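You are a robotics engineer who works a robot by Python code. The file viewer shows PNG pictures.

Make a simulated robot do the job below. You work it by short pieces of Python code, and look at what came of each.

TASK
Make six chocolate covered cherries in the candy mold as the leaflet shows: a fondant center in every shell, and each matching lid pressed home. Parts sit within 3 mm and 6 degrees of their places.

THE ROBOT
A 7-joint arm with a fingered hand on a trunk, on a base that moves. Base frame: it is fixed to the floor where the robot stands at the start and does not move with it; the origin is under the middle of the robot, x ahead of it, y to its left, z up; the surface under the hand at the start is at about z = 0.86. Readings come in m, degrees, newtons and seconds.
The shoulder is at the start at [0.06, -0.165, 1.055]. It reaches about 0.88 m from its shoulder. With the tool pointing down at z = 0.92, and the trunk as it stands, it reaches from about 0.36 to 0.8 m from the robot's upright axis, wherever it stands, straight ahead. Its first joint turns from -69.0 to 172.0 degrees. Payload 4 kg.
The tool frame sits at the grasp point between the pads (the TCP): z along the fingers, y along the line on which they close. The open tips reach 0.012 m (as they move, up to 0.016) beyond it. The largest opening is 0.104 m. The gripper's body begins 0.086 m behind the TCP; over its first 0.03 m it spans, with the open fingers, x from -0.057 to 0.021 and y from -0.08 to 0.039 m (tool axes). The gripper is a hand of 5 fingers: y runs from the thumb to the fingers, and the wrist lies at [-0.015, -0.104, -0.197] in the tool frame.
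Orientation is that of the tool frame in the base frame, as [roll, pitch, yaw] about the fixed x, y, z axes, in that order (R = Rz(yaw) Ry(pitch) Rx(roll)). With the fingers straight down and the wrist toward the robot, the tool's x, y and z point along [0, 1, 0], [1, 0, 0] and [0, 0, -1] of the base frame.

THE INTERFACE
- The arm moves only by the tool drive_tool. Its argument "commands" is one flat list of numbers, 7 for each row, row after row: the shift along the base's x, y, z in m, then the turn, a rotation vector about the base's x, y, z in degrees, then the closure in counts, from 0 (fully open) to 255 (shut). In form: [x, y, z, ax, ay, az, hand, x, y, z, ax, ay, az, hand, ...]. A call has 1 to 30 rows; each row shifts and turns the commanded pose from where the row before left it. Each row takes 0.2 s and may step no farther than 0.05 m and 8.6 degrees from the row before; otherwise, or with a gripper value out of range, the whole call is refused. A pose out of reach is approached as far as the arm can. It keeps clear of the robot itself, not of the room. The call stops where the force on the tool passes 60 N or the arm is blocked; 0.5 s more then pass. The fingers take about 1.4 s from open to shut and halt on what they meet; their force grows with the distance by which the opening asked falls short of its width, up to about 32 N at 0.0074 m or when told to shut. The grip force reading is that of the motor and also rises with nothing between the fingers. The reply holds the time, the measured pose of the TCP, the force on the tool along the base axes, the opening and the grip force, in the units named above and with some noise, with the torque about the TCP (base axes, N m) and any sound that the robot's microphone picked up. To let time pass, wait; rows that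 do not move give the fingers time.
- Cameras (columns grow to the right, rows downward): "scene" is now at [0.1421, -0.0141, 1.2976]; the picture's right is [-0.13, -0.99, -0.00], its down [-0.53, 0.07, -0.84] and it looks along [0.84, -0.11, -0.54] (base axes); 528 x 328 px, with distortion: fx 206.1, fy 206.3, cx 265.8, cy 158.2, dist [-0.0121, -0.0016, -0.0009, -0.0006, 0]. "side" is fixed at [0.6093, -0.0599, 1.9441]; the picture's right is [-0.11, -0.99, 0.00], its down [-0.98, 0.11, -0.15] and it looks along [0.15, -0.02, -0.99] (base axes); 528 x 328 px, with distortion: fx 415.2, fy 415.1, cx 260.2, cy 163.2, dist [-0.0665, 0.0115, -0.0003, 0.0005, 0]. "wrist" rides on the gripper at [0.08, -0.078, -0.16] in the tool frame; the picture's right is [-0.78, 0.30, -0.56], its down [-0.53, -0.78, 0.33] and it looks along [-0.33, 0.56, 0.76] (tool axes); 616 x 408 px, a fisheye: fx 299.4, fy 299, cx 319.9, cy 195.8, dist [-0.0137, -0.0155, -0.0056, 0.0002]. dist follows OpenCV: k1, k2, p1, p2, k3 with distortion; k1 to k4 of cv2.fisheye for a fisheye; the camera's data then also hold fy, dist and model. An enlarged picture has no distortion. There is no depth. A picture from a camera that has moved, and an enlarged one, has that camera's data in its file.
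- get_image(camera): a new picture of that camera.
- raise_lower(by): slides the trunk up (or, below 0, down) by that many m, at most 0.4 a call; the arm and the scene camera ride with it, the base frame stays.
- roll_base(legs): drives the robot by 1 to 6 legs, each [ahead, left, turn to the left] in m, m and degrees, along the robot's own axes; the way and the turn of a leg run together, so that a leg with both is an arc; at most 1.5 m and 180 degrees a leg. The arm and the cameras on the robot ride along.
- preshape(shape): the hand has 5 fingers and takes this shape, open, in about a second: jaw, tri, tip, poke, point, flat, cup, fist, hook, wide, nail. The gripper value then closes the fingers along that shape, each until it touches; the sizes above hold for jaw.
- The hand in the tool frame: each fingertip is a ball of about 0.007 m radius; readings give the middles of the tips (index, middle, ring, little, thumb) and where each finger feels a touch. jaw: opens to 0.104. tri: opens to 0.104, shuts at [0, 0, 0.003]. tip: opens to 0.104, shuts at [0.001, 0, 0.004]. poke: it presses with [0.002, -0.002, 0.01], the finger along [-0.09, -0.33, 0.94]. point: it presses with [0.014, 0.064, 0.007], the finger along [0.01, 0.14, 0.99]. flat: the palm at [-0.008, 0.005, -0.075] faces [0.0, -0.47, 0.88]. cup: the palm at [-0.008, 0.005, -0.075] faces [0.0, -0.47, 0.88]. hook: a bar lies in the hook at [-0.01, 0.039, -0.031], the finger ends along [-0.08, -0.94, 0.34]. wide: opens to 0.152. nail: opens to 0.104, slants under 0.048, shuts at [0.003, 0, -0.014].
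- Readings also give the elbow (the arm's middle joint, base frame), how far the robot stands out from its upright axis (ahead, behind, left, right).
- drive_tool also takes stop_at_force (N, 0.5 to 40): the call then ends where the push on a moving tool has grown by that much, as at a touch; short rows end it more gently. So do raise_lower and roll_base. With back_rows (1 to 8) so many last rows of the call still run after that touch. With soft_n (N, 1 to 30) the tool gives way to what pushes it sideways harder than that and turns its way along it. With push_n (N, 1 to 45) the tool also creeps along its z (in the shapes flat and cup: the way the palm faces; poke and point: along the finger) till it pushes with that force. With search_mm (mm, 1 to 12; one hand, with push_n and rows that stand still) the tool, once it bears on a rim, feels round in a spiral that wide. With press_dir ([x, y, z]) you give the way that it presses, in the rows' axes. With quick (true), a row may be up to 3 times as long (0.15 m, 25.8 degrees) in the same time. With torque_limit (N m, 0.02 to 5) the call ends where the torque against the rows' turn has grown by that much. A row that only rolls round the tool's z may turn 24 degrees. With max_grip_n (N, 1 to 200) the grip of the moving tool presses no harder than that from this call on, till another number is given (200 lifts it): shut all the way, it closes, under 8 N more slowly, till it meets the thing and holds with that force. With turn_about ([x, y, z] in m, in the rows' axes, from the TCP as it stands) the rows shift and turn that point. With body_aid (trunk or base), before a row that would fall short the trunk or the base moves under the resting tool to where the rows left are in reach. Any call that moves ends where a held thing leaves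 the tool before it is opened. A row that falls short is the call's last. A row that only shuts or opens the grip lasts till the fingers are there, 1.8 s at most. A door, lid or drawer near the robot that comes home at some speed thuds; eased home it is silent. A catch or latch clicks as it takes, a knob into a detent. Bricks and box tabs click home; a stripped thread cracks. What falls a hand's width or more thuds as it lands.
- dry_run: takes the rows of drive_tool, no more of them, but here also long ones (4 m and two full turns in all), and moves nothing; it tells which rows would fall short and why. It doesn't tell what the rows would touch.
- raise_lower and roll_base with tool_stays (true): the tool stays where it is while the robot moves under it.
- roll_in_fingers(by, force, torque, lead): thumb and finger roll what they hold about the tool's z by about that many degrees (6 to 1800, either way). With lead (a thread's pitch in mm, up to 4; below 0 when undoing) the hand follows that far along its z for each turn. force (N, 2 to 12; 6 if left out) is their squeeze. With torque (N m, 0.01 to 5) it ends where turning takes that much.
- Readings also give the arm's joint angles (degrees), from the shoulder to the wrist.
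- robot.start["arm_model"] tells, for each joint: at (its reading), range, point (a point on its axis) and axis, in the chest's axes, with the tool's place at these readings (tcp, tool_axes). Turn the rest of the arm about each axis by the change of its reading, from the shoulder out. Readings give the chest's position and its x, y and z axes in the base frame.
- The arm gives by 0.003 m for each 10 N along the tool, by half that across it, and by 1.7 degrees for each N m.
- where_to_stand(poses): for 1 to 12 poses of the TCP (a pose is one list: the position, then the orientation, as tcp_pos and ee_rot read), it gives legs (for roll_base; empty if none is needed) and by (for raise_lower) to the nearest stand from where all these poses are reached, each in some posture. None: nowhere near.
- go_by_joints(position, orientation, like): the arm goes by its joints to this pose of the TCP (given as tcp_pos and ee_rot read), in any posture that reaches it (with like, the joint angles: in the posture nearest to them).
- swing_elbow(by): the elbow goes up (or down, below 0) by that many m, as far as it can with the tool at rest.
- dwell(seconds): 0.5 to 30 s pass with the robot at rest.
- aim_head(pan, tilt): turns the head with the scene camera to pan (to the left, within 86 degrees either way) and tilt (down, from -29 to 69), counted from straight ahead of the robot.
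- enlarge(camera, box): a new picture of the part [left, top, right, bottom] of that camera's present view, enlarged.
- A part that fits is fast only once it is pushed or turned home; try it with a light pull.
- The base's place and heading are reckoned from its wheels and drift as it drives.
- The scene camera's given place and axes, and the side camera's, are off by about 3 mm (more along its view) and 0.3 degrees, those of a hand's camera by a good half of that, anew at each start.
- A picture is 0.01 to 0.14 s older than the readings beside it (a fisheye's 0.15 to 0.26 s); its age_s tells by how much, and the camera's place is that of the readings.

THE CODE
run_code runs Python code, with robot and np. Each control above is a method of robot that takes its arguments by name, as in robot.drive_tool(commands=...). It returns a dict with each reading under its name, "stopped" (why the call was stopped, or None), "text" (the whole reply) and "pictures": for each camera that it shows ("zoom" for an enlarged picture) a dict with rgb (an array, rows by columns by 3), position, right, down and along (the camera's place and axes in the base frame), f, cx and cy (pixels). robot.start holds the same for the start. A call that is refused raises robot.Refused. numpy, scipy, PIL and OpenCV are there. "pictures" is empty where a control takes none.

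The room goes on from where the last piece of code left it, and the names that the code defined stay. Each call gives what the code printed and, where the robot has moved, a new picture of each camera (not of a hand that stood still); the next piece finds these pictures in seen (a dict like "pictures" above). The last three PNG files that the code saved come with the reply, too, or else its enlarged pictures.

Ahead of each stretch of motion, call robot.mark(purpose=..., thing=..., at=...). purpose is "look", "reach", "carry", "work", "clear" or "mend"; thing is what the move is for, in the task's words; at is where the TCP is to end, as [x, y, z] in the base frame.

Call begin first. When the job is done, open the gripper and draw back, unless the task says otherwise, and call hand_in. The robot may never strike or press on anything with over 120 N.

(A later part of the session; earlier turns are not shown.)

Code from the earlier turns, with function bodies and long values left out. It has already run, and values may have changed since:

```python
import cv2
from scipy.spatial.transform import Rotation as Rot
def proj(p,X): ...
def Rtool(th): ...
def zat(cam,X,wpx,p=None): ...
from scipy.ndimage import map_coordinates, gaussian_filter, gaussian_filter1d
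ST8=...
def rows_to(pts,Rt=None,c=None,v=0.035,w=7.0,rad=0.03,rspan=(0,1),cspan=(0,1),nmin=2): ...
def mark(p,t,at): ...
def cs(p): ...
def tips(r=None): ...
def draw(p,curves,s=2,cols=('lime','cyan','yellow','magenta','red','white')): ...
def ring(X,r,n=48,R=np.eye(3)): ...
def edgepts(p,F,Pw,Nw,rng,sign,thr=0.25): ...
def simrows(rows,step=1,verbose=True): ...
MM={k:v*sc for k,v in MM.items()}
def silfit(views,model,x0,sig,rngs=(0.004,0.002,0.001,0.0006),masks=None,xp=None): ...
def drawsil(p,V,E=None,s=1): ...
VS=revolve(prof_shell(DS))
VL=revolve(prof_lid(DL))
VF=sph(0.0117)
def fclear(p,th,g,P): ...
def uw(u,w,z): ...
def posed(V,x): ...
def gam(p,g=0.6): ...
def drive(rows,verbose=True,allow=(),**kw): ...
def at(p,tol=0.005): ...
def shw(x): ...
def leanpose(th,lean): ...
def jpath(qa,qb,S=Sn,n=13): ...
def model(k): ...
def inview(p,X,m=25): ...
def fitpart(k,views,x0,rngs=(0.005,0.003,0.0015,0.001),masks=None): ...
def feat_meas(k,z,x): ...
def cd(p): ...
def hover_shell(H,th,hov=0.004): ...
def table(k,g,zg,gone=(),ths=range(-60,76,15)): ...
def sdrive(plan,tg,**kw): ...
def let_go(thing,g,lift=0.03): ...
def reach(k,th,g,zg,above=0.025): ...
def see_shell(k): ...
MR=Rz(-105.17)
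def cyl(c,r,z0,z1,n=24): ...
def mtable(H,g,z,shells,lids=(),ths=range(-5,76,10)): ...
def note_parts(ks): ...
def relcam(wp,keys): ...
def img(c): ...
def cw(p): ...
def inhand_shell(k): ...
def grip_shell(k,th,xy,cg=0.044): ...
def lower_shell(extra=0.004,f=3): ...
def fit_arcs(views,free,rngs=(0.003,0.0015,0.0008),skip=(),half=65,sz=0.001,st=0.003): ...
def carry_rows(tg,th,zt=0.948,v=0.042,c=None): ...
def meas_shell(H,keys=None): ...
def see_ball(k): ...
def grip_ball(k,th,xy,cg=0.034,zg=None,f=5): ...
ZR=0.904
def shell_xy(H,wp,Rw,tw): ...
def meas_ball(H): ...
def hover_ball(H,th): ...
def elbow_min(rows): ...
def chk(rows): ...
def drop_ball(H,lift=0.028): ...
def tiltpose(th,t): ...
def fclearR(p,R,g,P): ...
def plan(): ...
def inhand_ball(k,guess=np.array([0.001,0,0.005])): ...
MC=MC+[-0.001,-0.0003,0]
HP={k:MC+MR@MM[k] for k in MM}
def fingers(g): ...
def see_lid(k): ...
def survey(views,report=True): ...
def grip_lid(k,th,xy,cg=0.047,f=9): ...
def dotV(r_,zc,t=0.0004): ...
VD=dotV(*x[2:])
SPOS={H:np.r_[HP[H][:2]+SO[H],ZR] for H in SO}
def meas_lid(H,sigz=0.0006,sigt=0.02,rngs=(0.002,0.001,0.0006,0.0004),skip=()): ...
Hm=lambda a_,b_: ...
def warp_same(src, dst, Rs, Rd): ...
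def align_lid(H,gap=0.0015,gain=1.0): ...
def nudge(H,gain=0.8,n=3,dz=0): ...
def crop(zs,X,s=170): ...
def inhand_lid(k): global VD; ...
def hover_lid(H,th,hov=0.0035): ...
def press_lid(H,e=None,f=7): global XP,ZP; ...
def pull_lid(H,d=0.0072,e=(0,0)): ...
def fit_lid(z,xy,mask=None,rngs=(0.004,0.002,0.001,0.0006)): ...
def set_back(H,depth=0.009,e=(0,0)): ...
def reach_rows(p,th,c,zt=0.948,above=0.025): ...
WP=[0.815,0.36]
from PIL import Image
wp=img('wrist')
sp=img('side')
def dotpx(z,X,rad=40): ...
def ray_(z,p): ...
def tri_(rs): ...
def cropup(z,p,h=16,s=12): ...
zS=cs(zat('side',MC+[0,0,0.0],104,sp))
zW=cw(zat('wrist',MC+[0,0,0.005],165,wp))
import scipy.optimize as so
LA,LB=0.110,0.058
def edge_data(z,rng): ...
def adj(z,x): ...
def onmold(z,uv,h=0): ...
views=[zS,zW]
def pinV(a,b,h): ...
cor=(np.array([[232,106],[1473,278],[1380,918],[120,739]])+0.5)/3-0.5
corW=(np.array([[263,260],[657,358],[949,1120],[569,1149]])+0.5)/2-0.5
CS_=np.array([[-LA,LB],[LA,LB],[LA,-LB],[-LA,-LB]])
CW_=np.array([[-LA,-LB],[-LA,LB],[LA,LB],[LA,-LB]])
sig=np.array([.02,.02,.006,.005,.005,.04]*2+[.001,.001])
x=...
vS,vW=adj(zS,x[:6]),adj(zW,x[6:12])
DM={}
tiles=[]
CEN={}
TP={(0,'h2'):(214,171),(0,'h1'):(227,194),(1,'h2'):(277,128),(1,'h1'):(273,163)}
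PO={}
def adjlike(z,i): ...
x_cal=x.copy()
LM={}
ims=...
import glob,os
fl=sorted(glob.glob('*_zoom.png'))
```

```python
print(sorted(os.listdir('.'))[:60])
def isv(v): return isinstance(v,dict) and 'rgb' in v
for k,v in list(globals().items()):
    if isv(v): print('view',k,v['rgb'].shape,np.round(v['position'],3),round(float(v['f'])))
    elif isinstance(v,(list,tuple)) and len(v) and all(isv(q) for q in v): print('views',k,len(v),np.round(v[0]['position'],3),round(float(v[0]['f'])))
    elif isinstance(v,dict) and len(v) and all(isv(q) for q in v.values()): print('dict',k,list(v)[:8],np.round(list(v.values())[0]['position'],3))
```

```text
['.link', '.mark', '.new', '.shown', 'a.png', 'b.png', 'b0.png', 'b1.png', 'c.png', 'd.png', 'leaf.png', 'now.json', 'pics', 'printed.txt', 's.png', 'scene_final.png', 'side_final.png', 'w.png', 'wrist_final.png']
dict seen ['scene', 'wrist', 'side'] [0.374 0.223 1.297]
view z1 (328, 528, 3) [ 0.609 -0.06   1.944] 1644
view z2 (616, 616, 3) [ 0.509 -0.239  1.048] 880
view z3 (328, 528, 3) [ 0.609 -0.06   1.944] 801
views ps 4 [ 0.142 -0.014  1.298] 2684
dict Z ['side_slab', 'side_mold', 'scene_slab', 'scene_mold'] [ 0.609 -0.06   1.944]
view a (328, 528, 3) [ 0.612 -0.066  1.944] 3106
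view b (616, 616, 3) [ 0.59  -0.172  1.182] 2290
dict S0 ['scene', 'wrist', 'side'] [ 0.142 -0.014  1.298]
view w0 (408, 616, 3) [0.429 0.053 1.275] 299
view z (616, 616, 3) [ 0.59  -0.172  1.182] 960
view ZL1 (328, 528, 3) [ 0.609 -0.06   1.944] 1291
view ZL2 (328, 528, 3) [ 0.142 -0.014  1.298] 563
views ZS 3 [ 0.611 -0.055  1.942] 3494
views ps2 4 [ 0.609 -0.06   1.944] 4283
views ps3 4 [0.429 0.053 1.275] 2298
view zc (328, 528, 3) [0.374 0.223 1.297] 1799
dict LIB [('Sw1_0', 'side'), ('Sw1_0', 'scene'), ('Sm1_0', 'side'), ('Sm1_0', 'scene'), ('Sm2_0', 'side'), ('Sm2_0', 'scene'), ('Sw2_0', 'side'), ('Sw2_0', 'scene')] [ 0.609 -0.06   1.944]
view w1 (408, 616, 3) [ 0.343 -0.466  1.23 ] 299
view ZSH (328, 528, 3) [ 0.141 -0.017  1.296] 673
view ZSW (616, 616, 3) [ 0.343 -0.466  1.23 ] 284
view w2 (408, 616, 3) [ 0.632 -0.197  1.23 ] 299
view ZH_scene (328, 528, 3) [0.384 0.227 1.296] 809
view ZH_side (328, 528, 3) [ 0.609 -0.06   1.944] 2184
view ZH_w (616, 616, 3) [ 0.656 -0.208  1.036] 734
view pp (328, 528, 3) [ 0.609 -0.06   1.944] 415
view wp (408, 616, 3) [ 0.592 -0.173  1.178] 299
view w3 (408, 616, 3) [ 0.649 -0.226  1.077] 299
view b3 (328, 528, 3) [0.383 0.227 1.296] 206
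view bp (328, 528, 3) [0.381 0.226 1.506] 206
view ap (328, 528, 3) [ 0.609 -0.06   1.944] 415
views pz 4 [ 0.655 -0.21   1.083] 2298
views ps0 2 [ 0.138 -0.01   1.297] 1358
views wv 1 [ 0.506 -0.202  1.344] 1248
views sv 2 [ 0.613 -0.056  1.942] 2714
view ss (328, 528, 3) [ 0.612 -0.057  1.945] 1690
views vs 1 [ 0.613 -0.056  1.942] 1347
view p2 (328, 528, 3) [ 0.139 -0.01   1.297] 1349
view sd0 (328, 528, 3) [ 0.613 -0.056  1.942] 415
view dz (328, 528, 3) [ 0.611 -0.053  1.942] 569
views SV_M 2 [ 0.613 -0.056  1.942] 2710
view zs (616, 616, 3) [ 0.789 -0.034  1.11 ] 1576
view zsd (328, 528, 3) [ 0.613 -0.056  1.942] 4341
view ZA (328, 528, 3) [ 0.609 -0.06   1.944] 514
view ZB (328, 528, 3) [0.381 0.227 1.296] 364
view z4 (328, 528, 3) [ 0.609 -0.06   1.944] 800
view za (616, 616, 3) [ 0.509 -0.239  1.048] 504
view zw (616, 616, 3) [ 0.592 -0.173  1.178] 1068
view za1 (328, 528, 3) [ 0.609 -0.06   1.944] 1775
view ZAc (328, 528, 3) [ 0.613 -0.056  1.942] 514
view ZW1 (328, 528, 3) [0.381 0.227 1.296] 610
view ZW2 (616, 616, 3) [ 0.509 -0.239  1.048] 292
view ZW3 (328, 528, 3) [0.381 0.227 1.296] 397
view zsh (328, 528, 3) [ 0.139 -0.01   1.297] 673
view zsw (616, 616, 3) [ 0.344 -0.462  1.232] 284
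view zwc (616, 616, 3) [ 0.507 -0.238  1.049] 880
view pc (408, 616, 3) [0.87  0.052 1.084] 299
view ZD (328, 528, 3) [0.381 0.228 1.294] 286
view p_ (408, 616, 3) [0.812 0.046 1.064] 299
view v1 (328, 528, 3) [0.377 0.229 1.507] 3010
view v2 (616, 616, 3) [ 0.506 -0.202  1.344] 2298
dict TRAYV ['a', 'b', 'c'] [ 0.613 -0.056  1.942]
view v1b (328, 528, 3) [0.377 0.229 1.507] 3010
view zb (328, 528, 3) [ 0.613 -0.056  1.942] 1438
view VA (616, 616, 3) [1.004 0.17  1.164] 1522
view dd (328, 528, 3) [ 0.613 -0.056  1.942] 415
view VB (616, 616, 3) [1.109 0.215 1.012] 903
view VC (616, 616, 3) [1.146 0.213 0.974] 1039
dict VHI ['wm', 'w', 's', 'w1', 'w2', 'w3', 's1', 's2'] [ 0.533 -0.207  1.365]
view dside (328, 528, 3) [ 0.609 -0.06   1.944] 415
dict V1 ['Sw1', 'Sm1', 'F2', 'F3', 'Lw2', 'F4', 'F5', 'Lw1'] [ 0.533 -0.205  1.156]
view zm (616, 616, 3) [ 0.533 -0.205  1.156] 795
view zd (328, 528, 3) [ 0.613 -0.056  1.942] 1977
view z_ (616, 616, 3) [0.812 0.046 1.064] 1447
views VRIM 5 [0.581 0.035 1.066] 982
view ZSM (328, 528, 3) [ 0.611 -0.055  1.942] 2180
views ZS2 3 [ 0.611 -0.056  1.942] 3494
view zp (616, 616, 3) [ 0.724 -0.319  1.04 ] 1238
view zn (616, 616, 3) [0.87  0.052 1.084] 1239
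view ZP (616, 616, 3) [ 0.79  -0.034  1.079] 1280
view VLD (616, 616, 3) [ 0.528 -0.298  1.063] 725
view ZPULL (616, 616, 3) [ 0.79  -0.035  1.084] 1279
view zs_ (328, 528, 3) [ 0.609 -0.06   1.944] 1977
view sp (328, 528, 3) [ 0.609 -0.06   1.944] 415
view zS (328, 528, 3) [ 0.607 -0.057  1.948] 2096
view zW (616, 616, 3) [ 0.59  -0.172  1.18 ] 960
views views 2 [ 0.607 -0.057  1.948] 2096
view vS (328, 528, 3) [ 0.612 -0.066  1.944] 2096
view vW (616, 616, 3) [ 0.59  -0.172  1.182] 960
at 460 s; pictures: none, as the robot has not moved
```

```python
fl=sorted(os.listdir('pics'));print(len(fl),fl[:5],fl[-5:])
zf=[f for f in fl if f.endswith('_zoom.png')]
zf.sort(key=lambda f:int(f.split('_')[0]))
cand=[]
for f_n in zf[-900:]:
    I=Image.open('pics/'+f_n)
    if I.size==(528,328):
        A=np.asarray(I.convert('RGB')).astype(float);pk=((A[...,0]>200)&(A[...,0]-A[...,1]>50)&(A[...,2]>110)).mean()
        if pk>0.1: cand.append(f_n)
print(cand)
I=Image.open('pics/'+cand[-1]);print(I.info)
sel=cand[-24:]
from PIL import ImageDraw
S=Image.new('RGB',(264*6,164*4))
for i,f_n in enumerate(sel):
    t=Image.open('pics/'+f_n).convert('RGB').resize((264,164));ImageDraw.Draw(t).text((3,3),f_n,fill='yellow');S.paste(t,(264*(i%6),164*(i//6)))
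S.save('a.png')
```

```text
2910 ['000_scene.json', '000_scene.png', '000_side.json', '000_side.png', '000_wrist.json'] ['997_wrist.png', '998_zoom.json', '998_zoom.png', '999_zoom.json', '999_zoom.png']
['012_zoom.png', '014_zoom.png', '077_zoom.png', '079_zoom.png', '080_zoom.png', '081_zoom.png', '082_zoom.png', '083_zoom.png', '084_zoom.png', '085_zoom.png', '086_zoom.png', '087_zoom.png', '088_zoom.png', '089_zoom.png', '090_zoom.png', '091_zoom.png', '092_zoom.png', '213_zoom.png', '228_zoom.png', '229_zoom.png', '231_zoom.png', '232_zoom.png', '243_zoom.png', '244_zoom.png', '247_zoom.png', '256_zoom.png', '257_zoom.png', '260_zoom.png', '269_zoom.png', '270_zoom.png', '273_zoom.png', '279_zoom.png', '281_zoom.png', '283_zoom.png', '285_zoom.png', '294_zoom.png', '295_zoom.png', '349_zoom.png', '350_zoom.png', '374_zoom.png', '375_zoom.png', '481_zoom.png', '519_zoom.png', '545_zoom.png', '576_zoom.png', '638_zoom.png', '702_zoom.png', '737_zoom.png', '762_zoom.png', '787_zoom.png', '818_zoom.png', '856_zoom.png', '886_zoom.png', '926_zoom.png', '928_zoom.png', '930_zoom.png', '932_zoom.png', '1052_zoom.png', '1114_zoom.png', '1177_zoom.png', '1187_zoom.png', '1189_zoom.png', '1191_zoom.png', '1252_zoom.png', '1385_zoom.png', '1393_zoom.png', '1395_zoom.png', '1397_zoom.png', '1399_zoom.png', '1401_zoom.png', '1403_zoom.png', '1405_zoom.png', '1407_zoom.png']
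{}
at 460 s; pictures: a.png
```

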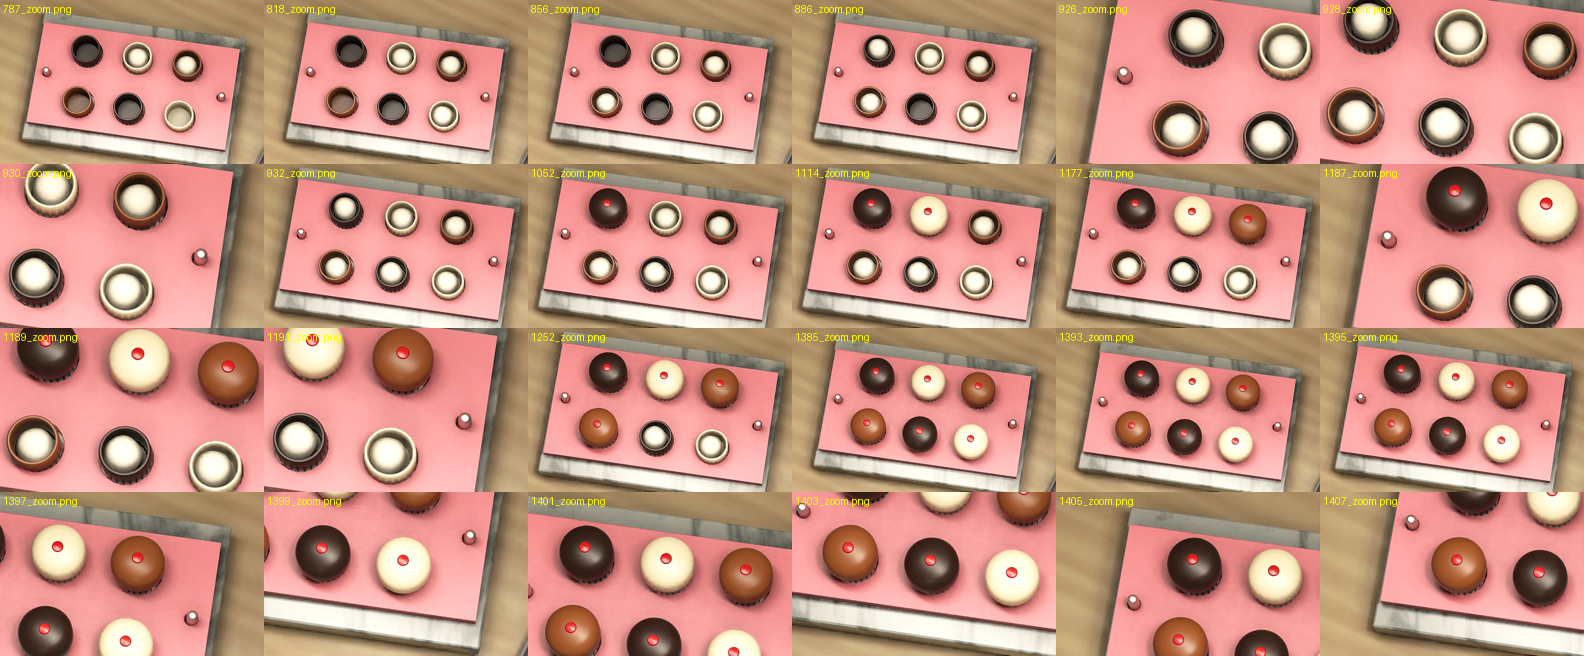

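```python
import json
print(open('pics/926_zoom.json').read())
def load(n):
    d=json.load(open(f'pics/{n}_zoom.json'));o={k:(np.array(v) if isinstance(v,list) else v) for k,v in d.items()};o['rgb']=np.asarray(Image.open(f'pics/{n}_zoom.png').convert('RGB'));return o
q=load(928);print(q.keys())
Image.fromarray(load(932)['rgb']).resize((1584,984),Image.LANCZOS).save('a.png')
```

```text
{"position": [0.6093, -0.0599, 1.9441], "right": [-0.1101, -0.9939, 0.0], "down": [-0.982, 0.1087, -0.1547], "along": [0.1538, -0.017, -0.988], "f": 3493.9, "cx": 679.1, "cy": 685.5, "age_s": 0.048}
dict_keys(['position', 'right', 'down', 'along', 'f', 'cx', 'cy', 'age_s', 'rgb'])
at 460 s; pictures: a.png
```

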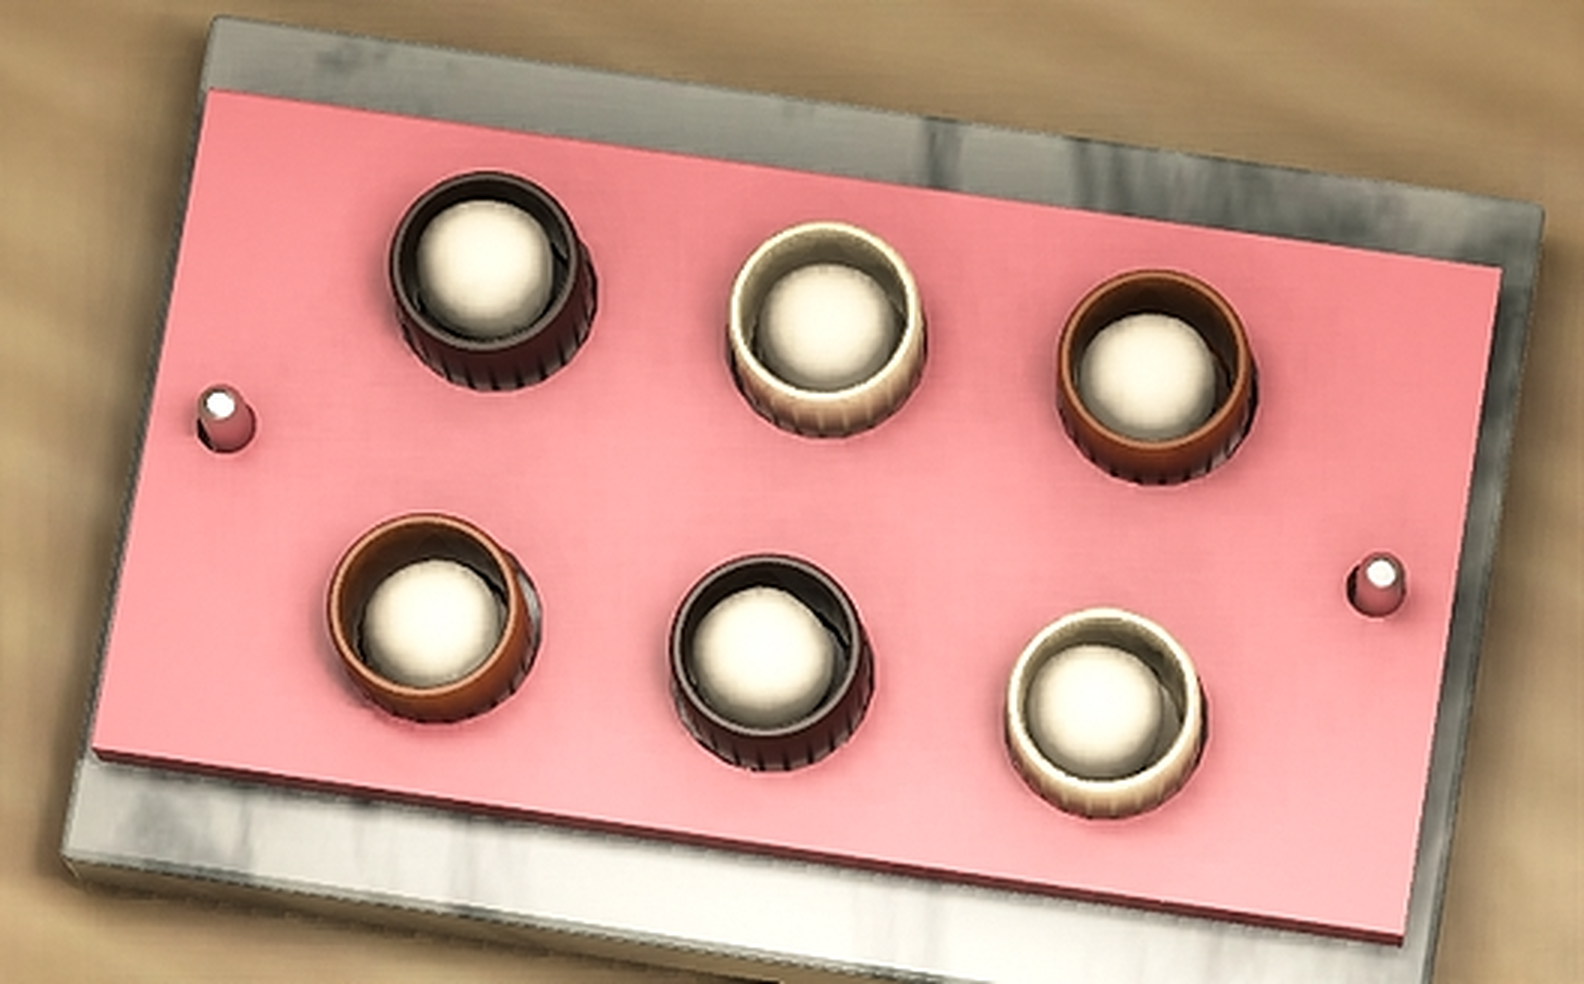

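```python
q=cs(load(932));xq=x_cal[:6].copy()
for rng in (0.0015,0.001):
    d=edge_data(adj(q,xq),rng)
    def f(y):
        xx=xq.copy();xx[[0,1,5]]=y;Y=onmold(adj(q,xx),d[:,:2]);ax=d[:,2].astype(int)
        return (Y[np.arange(len(Y)),ax]*d[:,3]-np.where(ax==0,LA+x_cal[12],LB+x_cal[13]))*1e3/0.3
    s=so.least_squares(f,xq[[0,1,5]],loss='cauchy',x_scale=1e-3);xq[[0,1,5]]=s.x
print('mold shift since',((xq-x_cal[:6])*1e3).round(2))
ims=[];FO={}
for H,n in (('H5',926),('H6',926),('H3',928),('H4',928),('H1',930),('H2',930)):
    v=adj(cs(load(n)),xq);B=np.r_[HP[H][:2],0.8945]
    G=gaussian_filter(v['rgb'].astype(float).mean(2),0.7)
    # ball: far-side outline
    cam=v['position']-B;cam/=np.linalg.norm(cam);e1=np.cross([0,1,0],cam);e1/=np.linalg.norm(e1);e2=np.cross(cam,e1)
    c=B.copy()
    for rng in (0.0028,0.0014,0.0009):
        an=np.radians(np.linspace(-105,105,50));Dn=np.outer(np.cos(an),e1)+np.outer(np.sin(an),e2)
        E,ok=edgepts(v,G,c+Dn*0.0117,Dn,rng,-1);uv=np.c_[(E[ok]-B)@e1,(E[ok]-B)@e2]
        s=so.least_squares(lambda y:np.r_[(np.linalg.norm(uv-y[:2],axis=1)-y[2])/2e-4,(y[2]-0.0117)/1e-4],[(c-B)@e1,(c-B)@e2,0.0117],loss='cauchy',x_scale=1e-3)
        c=B+s.x[0]*e1+s.x[1]*e2
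    fb=onmold(v,proj(v,c)[None],0.8945-MC[2])[0]-MM[H]
    y,inf=silfit([v],lambda y:[VS+[y[0],y[1],ZR-0.023]],SPOS[H][:2],[.003,.003],rngs=(0.0012,0.0008))
    sh=(np.r_[y,MC[2]]-MC)@MR-MM[H];t=(MM[H][0]+0.097)/0.194;po=(PO['h2']*(1-t)+PO['h1']*t)[:2]
    now=fb[:2]-sh[:2]+LM[H][:2]-po;FO[H]=now
    print(H,'r',round(s.x[2]*1e3,2),'ball in hole',(fb[:2]*1e3).round(2),'shell then',(sh[:2]*1e3).round(2),'ball in shell',((fb-sh)[:2]*1e3).round(2),'-> on slab now',(now*1e3).round(2),round(np.linalg.norm(now)*1e3,2))
    I=v['rgb'].copy()
    for P_ in proj(v,c+Dn*s.x[2]): cv2.circle(I,tuple(int(round(w)) for w in P_),1,(255,0,0),-1)
    for P_ in proj(v,ring(np.r_[y,ZR],0.0156)): cv2.circle(I,tuple(int(round(w)) for w in P_),1,(0,255,0),-1)
    u_,v_=proj(v,B).astype(int);Ip=np.pad(I,((80,80),(80,80),(0,0)));ims.append(cv2.resize(Ip[v_+10:v_+150,u_+10:u_+150],None,fx=3,fy=3))
Image.fromarray(np.vstack([np.hstack(ims[0::2]),np.hstack(ims[1::2])])).save('a.png')
```

```text
mold shift since [-0.01  0.03  0.    0.    0.    0.1 ]
H5 r 11.26 ball in hole [-1.78  2.91] shell then [-0.36  0.4 ] ball in shell [-1.42  2.51] -> on slab now [-3.22  3.  ] 4.4
H6 r 11.76 ball in hole [ 0.5  -2.41] shell then [-0.26 -0.74] ball in shell [ 0.77 -1.68] -> on slab now [-1.05 -1.04] 1.48
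H3 r 11.52 ball in hole [ 0.82 -0.13] shell then [0.59 0.48] ball in shell [ 0.23 -0.6 ] -> on slab now [-0.87  0.69] 1.11
H4 r 11.66 ball in hole [-1.27  0.79] shell then [-0.24  0.36] ball in shell [-1.04  0.43] -> on slab now [-1.87  0.54] 1.94
H1 r 11.16 ball in hole [-1.15 -0.77] shell then [-0.15  0.01] ball in shell [-1.   -0.78] -> on slab now [-2.48  0.13] 2.48
H2 r 10.99 ball in hole [-1.48  0.01] shell then [ 0.3  -0.52] ball in shell [-1.78  0.53] -> on slab now [-2.89  0.64] 2.96
at 460 s; pictures: a.png
```

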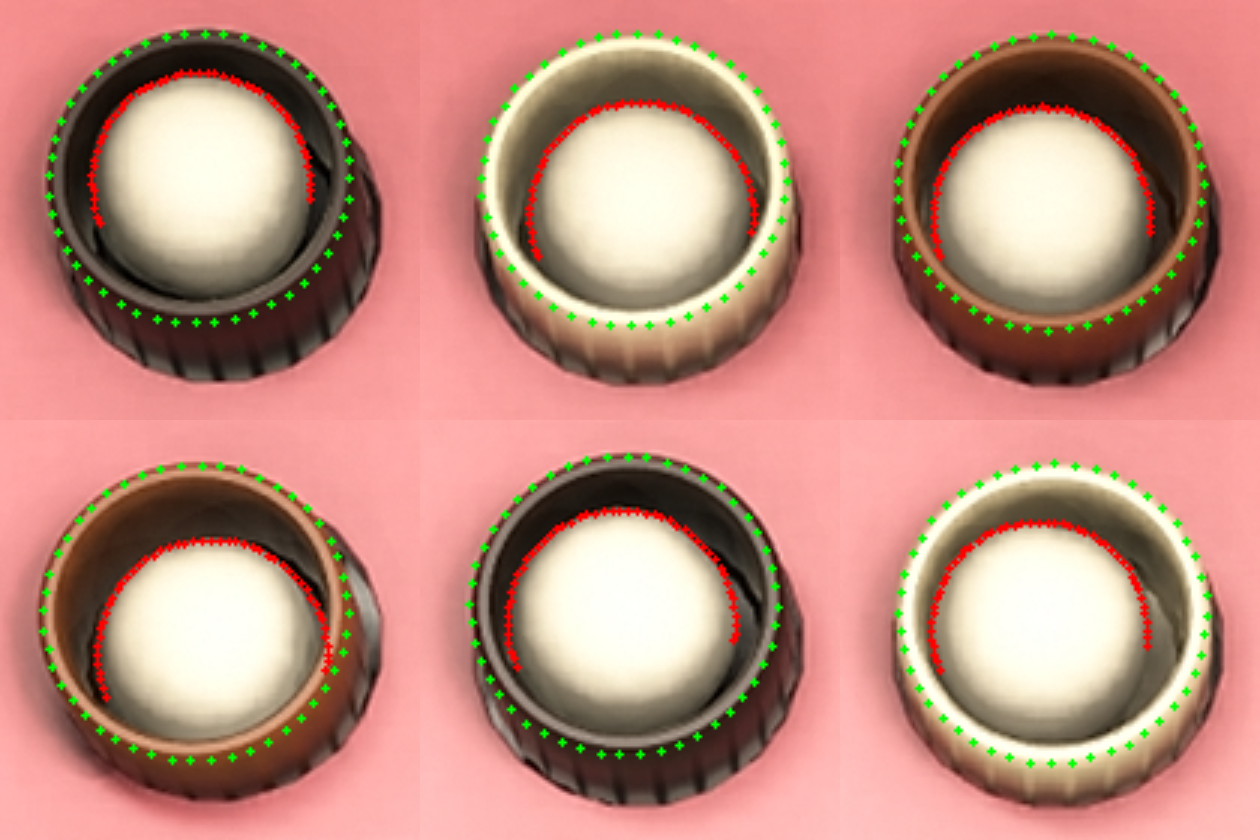

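```python
A_,B_=MR[:,0],MR[:,1]
def mw(a,b,z): return np.r_[(MC+a*A_+b*B_)[:2],z]
an=np.linspace(0,2*np.pi,24,endpoint=False)
PINP=np.vstack([np.c_[np.cos(an)*0.004,np.sin(an)*0.004,0*an]+HP['h2']+[0,0,h_] for h_ in (0.004,0.008,0.0133)])
CHP=np.vstack([VL+np.r_[HP[H][:2],0.8993] for H in ('H5','H6')])
def pushpose(th,e,gap):
    return mw(-0.110-0.0072-gap,e,0.8903)-Rtool(th)@np.array([0,-0.008,0.003])
for th in (31,45,55,65,75):
    for e in (0.018,0.024,0.030):
        p=pushpose(th,e,-0.0035)
        mid=(p+Rtool(th)@np.array([-0.011,0.007,0.004])-MC)@A_
        print(th,e,'pin',round(fclear(p,th,0.0,PINP)*1e3,1),'cherry',round(fclear(p,th,0.0,CHP)*1e3,1),'middle behind thumb',round((-0.1137-mid)*1e3,1))
    p=pushpose(th,0.024,0.006)
    rows=rows_to([uw(*WP,0.985),np.r_[p[:2],0.96],p+[0,0,0.004]],Rtool(th),255,v=0.042,rad=0.04,rspan=(0.2,0.8),cspan=(0.0,0.6))
    print(len(rows),simrows(rows,verbose=False),elbow_min(rows))
```

```text
31 0.018 pin -6.7 cherry 19.9 middle behind thumb 3.2
31 0.024 pin -2.5 cherry 17.0 middle behind thumb 3.2
31 0.03 pin 2.9 cherry 14.7 middle behind thumb 3.2
15 ({'up': 0.072, 'fore': 0.027, 'wr': 0.095, 'hand': 0.105, 'cam': 0.046, '-err': -0.0}, array([ 75.,  26., -40.,  52.,  58., -77., -13.])) 0.9858340618766269
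45 0.018 pin -4.9 cherry 14.9 middle behind thumb 7.5
45 0.024 pin 0.4 cherry 12.2 middle behind thumb 7.5
45 0.03 pin 6.2 cherry 10.2 middle behind thumb 7.5
15 ({'up': 0.058, 'fore': 0.025, 'wr': 0.119, 'hand': 0.129, 'cam': 0.058, '-err': -0.0}, array([ 77.,  24., -38.,  43.,  65., -79., -32.])) 0.9999315765064967
55 0.018 pin -2.4 cherry 11.7 middle behind thumb 10.4
55 0.024 pin 3.2 cherry 9.2 middle behind thumb 10.4
55 0.03 pin 9.1 cherry 7.7 middle behind thumb 10.4
15 ({'up': 0.04, 'fore': 0.015, 'wr': 0.135, 'hand': 0.145, 'cam': 0.07, '-err': -0.0}, array([ 81.,  21., -37.,  34.,  70., -82., -47.])) 1.0044438074158835
65 0.018 pin 0.6 cherry 9.0 middle behind thumb 12.9
65 0.024 pin 6.3 cherry 7.1 middle behind thumb 12.9
65 0.03 pin 12.2 cherry 6.1 middle behind thumb 12.9
15 ({'up': 0.013, 'fore': -0.03, 'wr': 0.149, 'hand': 0.157, 'cam': 0.085, '-err': -0.016}, array([ 94.,  11., -38.,   2.,  72., -82., -72.])) 1.0044921222760845
75 0.018 pin 3.6 cherry 7.3 middle behind thumb 15.0
75 0.024 pin 9.5 cherry 6.0 middle behind thumb 15.0
75 0.03 pin 15.4 cherry 5.7 middle behind thumb 15.0
15 ({'up': 0.012, 'fore': -0.03, 'wr': 0.15, 'hand': 0.157, 'cam': 0.102, '-err': -0.019}, array([ 93.,  12., -38.,   2.,  73., -88., -79.])) 1.0045521154378725
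at 460 s; pictures: none, as the robot has not moved
```

```python
TH=35;E_=0.036
pe=pushpose(TH,E_,-0.0035);print('pin',fclear(pe,TH,0,PINP),'cherry',fclear(pe,TH,0,CHP))
p0=pushpose(TH,E_,0.006);print(p0)
p1=np.r_[(p0+0.035*A_)[:2],0.962]
rows=rows_to([uw(*WP,0.99),p1],Rtool(TH),255,v=0.045,rad=0.06,rspan=(0.2,0.9),cspan=(0.0,0.8))
chk(rows)
mark('reach','candy mold',p0)
drive(rows,max_grip_n=9);at(p1,0.006)
rows2=rows_to([np.r_[p0[:2],0.95],p0+[0,0,0.012]],Rtool(TH),255,v=0.025,rad=0.025)
print(simrows(rows2,verbose=False),elbow_min(rows2));print(ST8['r']['fingertips'])
```

```text
pin 0.009306062148215551 cherry 0.011830025255280228
[1.0105 0.0927 0.8933]
rows 12 {'up': 0.074, 'fore': 0.034, 'wr': 0.128, 'hand': 0.138, 'cam': 0.071, '-err': -0.0} [ 83.  26. -38.  43.  62. -82. -23.] elbow min 1.005
t 462.5 tcp [1.0024, 0.0598, 0.9634] rot [-179.7, -0.2, 124.8] F [0.8, 1.2, 0.8] gap 0.0001 gf 9.2 q [83.3, 27.0, -38.9, 44.1, 62.7, -82.2, -22.7] el [0.6328, -0.0454, 1.0359] STOP: None
   > joints allow a turn about the tool's z of: [100.0, -20.0]
({'up': 0.059, 'fore': 0.024, 'wr': 0.113, 'hand': 0.123, 'cam': 0.06, '-err': -0.0}, array([ 78.,  25., -40.,  46.,  61., -76., -21.])) 1.0025171775483872
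[[0.0088, 0.0032, 0.0041], [-0.0085, 0.0032, 0.0033], [-0.0249, -0.007, -0.0553], [-0.0365, -0.0087, -0.0619], [-0.0006, -0.0059, 0.0035]]
at 463 s; pictures: scene, wrist, side
```

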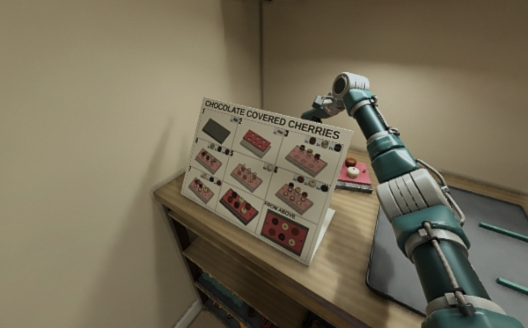

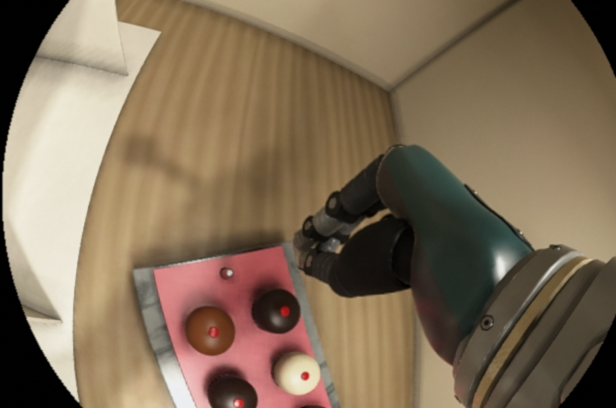

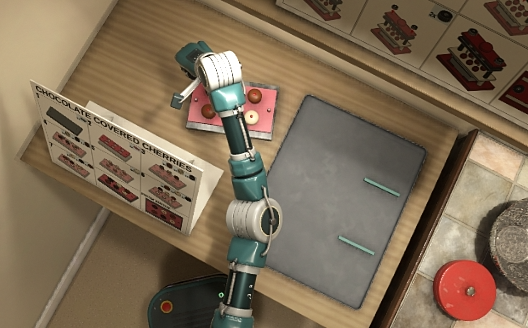

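```python
def calw(wp,show=True):
    z=cw(zat('wrist',mw(-0.085,0,0.889),235,wp));y=np.zeros(6);sg=np.array([.005,.005,.001,.003,.003,.005])
    for rng in (0.004,0.002,0.001):
        d=edge_data(adj(z,y),rng)
        def f(y):
            Y=onmold(adj(z,y),d[:,:2]);ax=d[:,2].astype(int)
            return np.r_[(Y[np.arange(len(Y)),ax]*d[:,3]-np.where(ax==0,LA+0.0001,LB-0.0001))*1e3/0.3,y/sg]
        s=so.least_squares(f,y,loss='cauchy',f_scale=max(1,rng*700),x_scale=1e-3);y=s.x
    R_=Rot.from_rotvec(y[3:]).as_matrix();t=R_@(ST8['tcp']-MC)+MC+y[:3]
    print('cal',(y*1e3).round(2),'inl',(np.abs(s.fun)<1).sum(),len(s.fun),'tcp shift',((t-ST8['tcp'])*1e3).round(2))
    v=adj(z,y);I=v['rgb'].copy()
    for P_ in d[:,:2]: cv2.circle(I,tuple(int(round(w)) for w in P_),2,(255,255,0),-1)
    cn=[mw(a*LA,b*LB,0.8893) for a,b in((-1,-1),(-1,1),(1,1),(1,-1),(-1,-1))]
    for i in range(4):
        for P_ in proj(v,np.linspace(cn[i],cn[i+1],60)): cv2.circle(I,tuple(int(round(w)) for w in P_),1,(0,0,255),-1)
    return y,t-ST8['tcp'],I
wp=img('wrist');y,dt,I=calw(wp)
zp_=adj(cw(zat('wrist',HP['h2']+[0,0,0.005],60,wp)),y)
q=dict(zp_);J=draw(q,[ring(HP['h2'],0.0052),ring(mw(-0.097+0.0012,-0.0003,0.8893+0.0132),0.0022)],1,cols=('cyan','yellow'))
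Image.fromarray(np.hstack([I,np.asarray(J)[...,:3]])).save('a.png')
```

```text
cal [-2.22 -0.03  0.84 -4.12  0.81 -5.34] inl 104 123 tcp shift [-1.73 -0.08  0.46]
at 463 s; pictures: a.png
```

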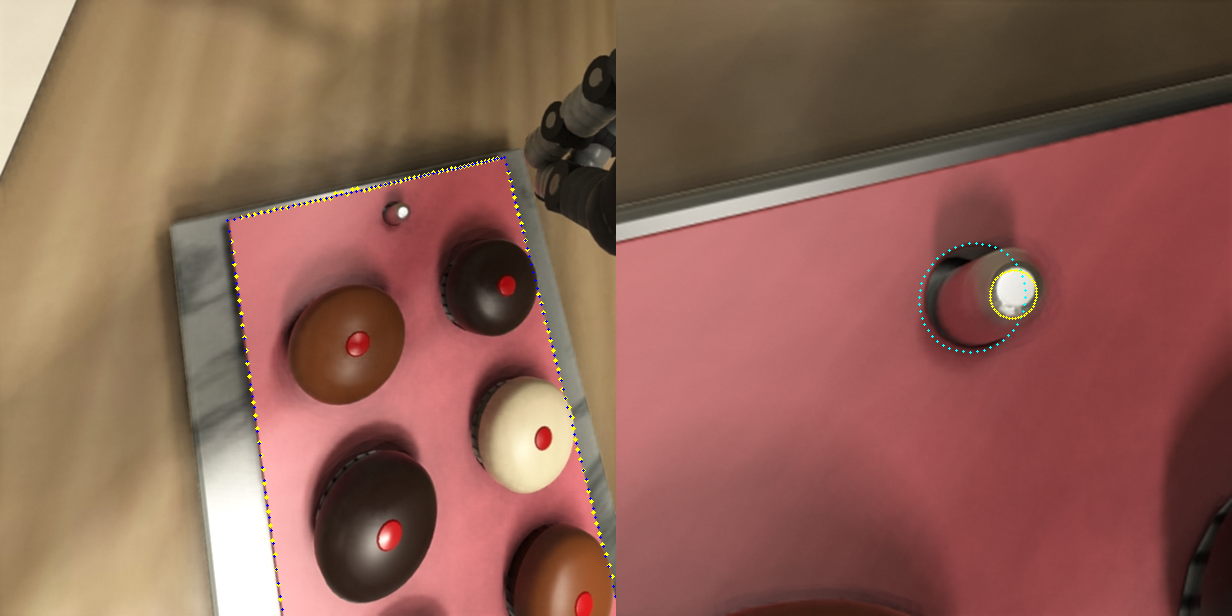

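```python
def pinplay(wp,y,da=0.0):
    v=adj(cw(zat('wrist',HP['h2']+[0,0,0.005],52,wp)),y);Im=v['rgb'].astype(float);G=gaussian_filter(Im.mean(2),1.0);F=gaussian_filter(Im[...,0],1.0)
    u_=v['position']-HP['h2'];a0=np.arctan2(u_[1],u_[0])
    def cfit(c,r0,an,Fq,sign,rngs):
        for rng in rngs:
            Dn=np.c_[np.cos(an),np.sin(an),0*an];E,ok=edgepts(v,Fq,c+Dn*r0,Dn,rng,sign);E=E[ok]
            s=so.least_squares(lambda q:(np.linalg.norm(E[:,:2]-q[:2],axis=1)-q[2])/1e-4,[*c[:2],r0],loss='cauchy',x_scale=1e-3);c=np.r_[s.x[:2],c[2]];r0=s.x[2]
        return c,r0,E
    ch,rh,E1=cfit(HP['h2']+A_*da,0.0049,a0+np.radians(np.linspace(-105,105,50)),F,1,(0.001,0.0005))
    W=np.clip(Im.min(2)-200,0,None);yy,xx=np.mgrid[:W.shape[0],:W.shape[1]];pt=np.array([[(W*xx).sum()/W.sum(),(W*yy).sum()/W.sum()]])
    top=onmold(v,pt,0.0132)[0];hc=(ch-MC)@MR
    print('hole',((hc-MM['h2'])*1e3).round(2),'r',round(rh*1e3,2),'pin top in hole',((top-hc)*1e3).round(2))
    I=v['rgb'].copy()
    for P_ in proj(v,E1): cv2.circle(I,tuple(int(round(w)) for w in P_),1,(255,255,0),-1)
    for P_ in proj(v,ring(ch,rh)): cv2.circle(I,tuple(int(round(w)) for w in P_),1,(0,255,255),-1)
    for P_ in proj(v,ring(mw(top[0],top[1],0.8893),0.004)): cv2.circle(I,tuple(int(round(w)) for w in P_),1,(0,255,0),-1)
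    u,w=proj(v,ch+[0,0,0.005]).astype(int)
    return cv2.resize(np.hstack([v['rgb'][w-120:w+120,u-120:u+120],I[w-120:w+120,u-120:u+120]]),None,fx=3,fy=3,interpolation=cv2.INTER_CUBIC)
Image.fromarray(pinplay(wp,y)).save('a.png')
```

```text
hole [-0.13  0.39  0.  ] r 5.11 pin top in hole [ 0.49 -0.69 13.2 ]
at 463 s; pictures: a.png
```

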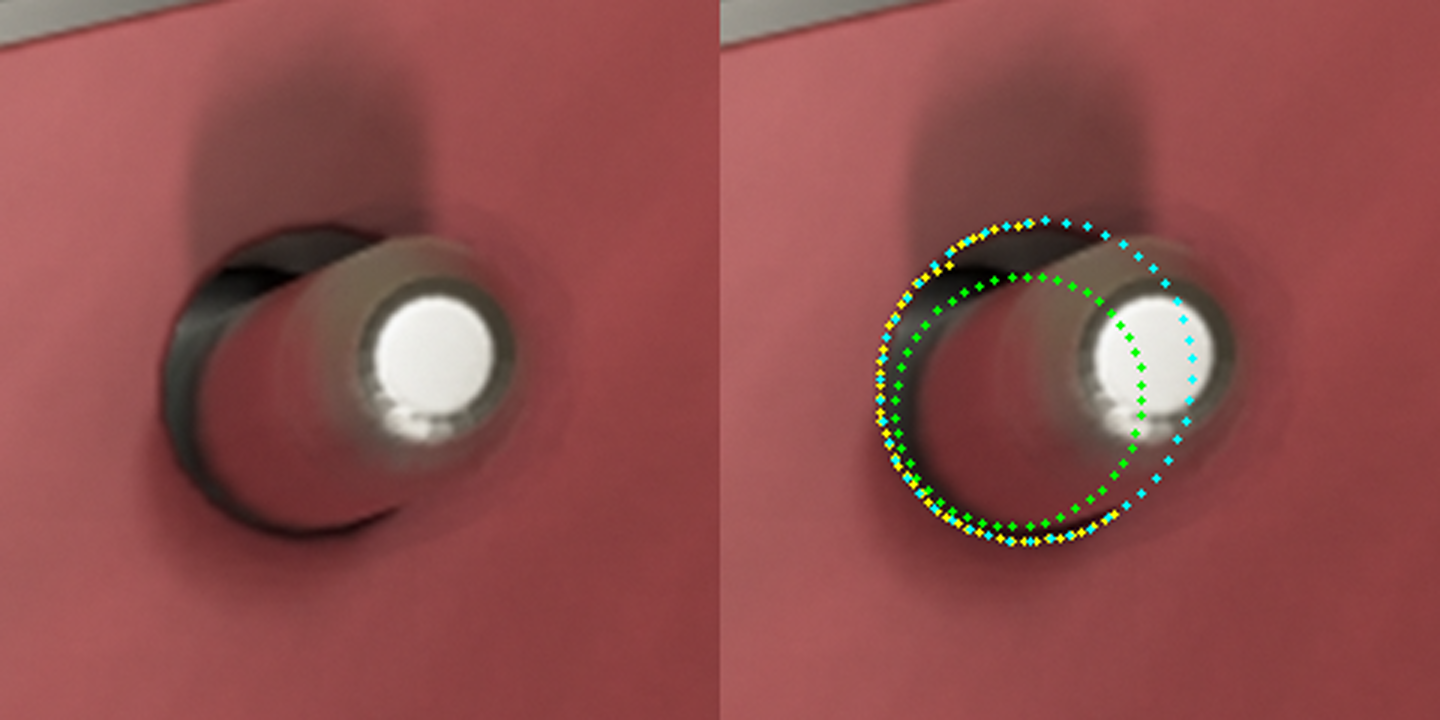

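```python
def pushpose(th,e,gap):
    return mw(-0.110-0.0075-gap,e,0.8905)-Rtool(th)@np.array([-0.0006,-0.0059,0.0035])
p0=pushpose(TH,E_,0.0055)-dt
rows2=rows_to([np.r_[p0[:2],0.948],p0+[0,0,0.004]],Rtool(TH),255,v=0.022,rad=0.025);rows2=np.vstack([rows2,[0,0,-0.003,0,0,0,255]])
chk(rows2)
r=drive(rows2);at(p0,0.004)
wp=img('wrist');y,dt,I=calw(wp)
T=(tips()+dt-MC)@MR;print('tips in mold frame mm',(T*1e3).round(1))
z=adj(cw(zat('wrist',mw(-0.108,0.025,0.892),150,wp)),y)
Image.fromarray(np.hstack([I,gam(z,0.7)['rgb']])).save('a.png')
```

```text
rows 7 {'up': 0.061, 'fore': 0.026, 'wr': 0.112, 'hand': 0.122, 'cam': 0.061, '-err': -0.0} [ 76.  25. -40.  46.  61. -76. -21.] elbow min 0.996
t 464.6 tcp [1.0099, 0.0929, 0.8935] rot [179.9, -0.1, 125.3] F [0.6, 0.9, -0.3] gap 0.0001 gf 9.3 q [76.4, 25.7, -41.3, 46.8, 62.8, -74.9, -20.8] el [0.6295, -0.0361, 1.0015] STOP: None
   > joints allow a turn about the tool's z of: [100.0, -20.0]
cal [ -1.27   0.5    2.41  -9.85  -0.49 -10.1 ] inl 71 82 tcp shift [-0.12 -0.19  1.32]
tips in mold frame mm [[-136.2   35.     1. ]
 [-125.1   48.4    2.6]
 [-110.5   56.9   71.4]
 [-101.7   66.3   75.1]
 [-124.9   38.     3.4]]
at 465 s; pictures: scene, wrist, side, a.png
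```

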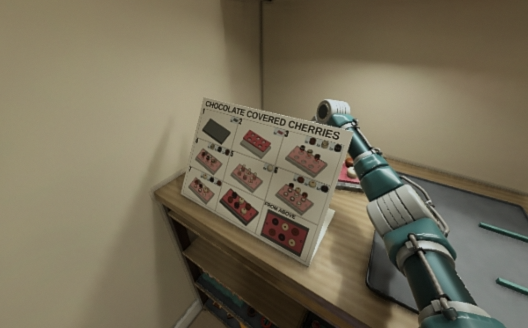

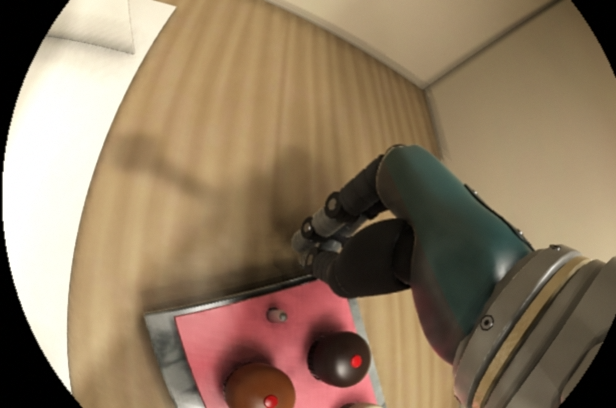

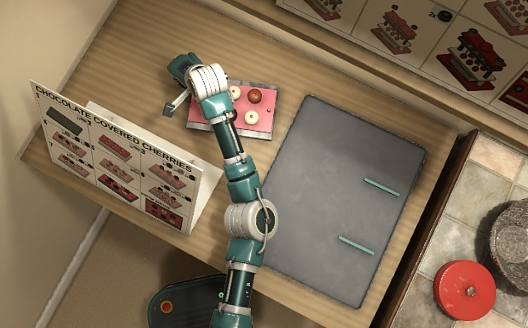

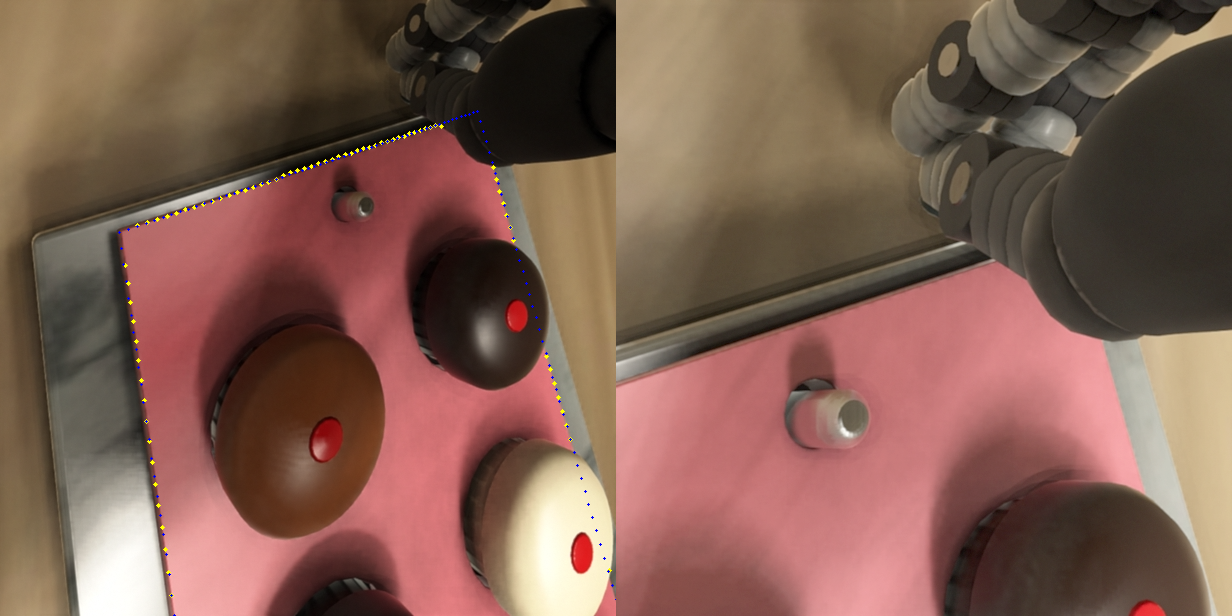

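```python
WPB=wp;YB=y.copy()
d1=A_*0.0052-B_*0.002+[0,0,-0.0015];d2=A_*0.0007-B_*0.0001
mark('work','candy mold',ST8['tcp']+d1+d2*7)
t0=ST8['tcp'].copy()
r=drive([[*(d1*0.6),0,0,0,255],[*(d1*0.4),0,0,0,255]]+[[*d2,0,0,0,255]]*8,stop_at_force=3.5)
print('moved',((ST8['tcp']-t0)@MR*1e3).round(1),'F in mold frame',(np.array(r['force'])@MR).round(1) if 'force' in r else list(r))
wp=img('wrist')
z=cw(zat('wrist',mw(-0.098,0.015,0.892),150,wp));zp_=cw(zat('wrist',HP['h2']+[0,0,0.005],70,wp))
Image.fromarray(np.hstack([gam(z,0.7)['rgb'],zp_['rgb']])).save('a.png')
sp=img('side');zs_=zat('side',HP['h1']+[-0.009,0.02,0],70,sp);Image.fromarray(zs_['rgb']).resize((1056,656),Image.LANCZOS).save('b.png')
```

```text
t 467.1 tcp [1.0041, 0.0849, 0.8921] rot [179.9, -0.1, 125.3] F [0.0, 2.8, -0.1] gap 0.0001 gf 9.0 q [75.3, 27.3, -40.8, 49.2, 63.2, -75.5, -20.5] el [0.6233, -0.0459, 0.9924] STOP: None
   > joints allow a turn about the tool's z of: [110.0, -20.0]
moved [ 8.8 -2.6 -1.7] F in mold frame [-2.7 -0.7 -0.1]
at 467 s; pictures: scene, wrist, side, a.png, b.png
```

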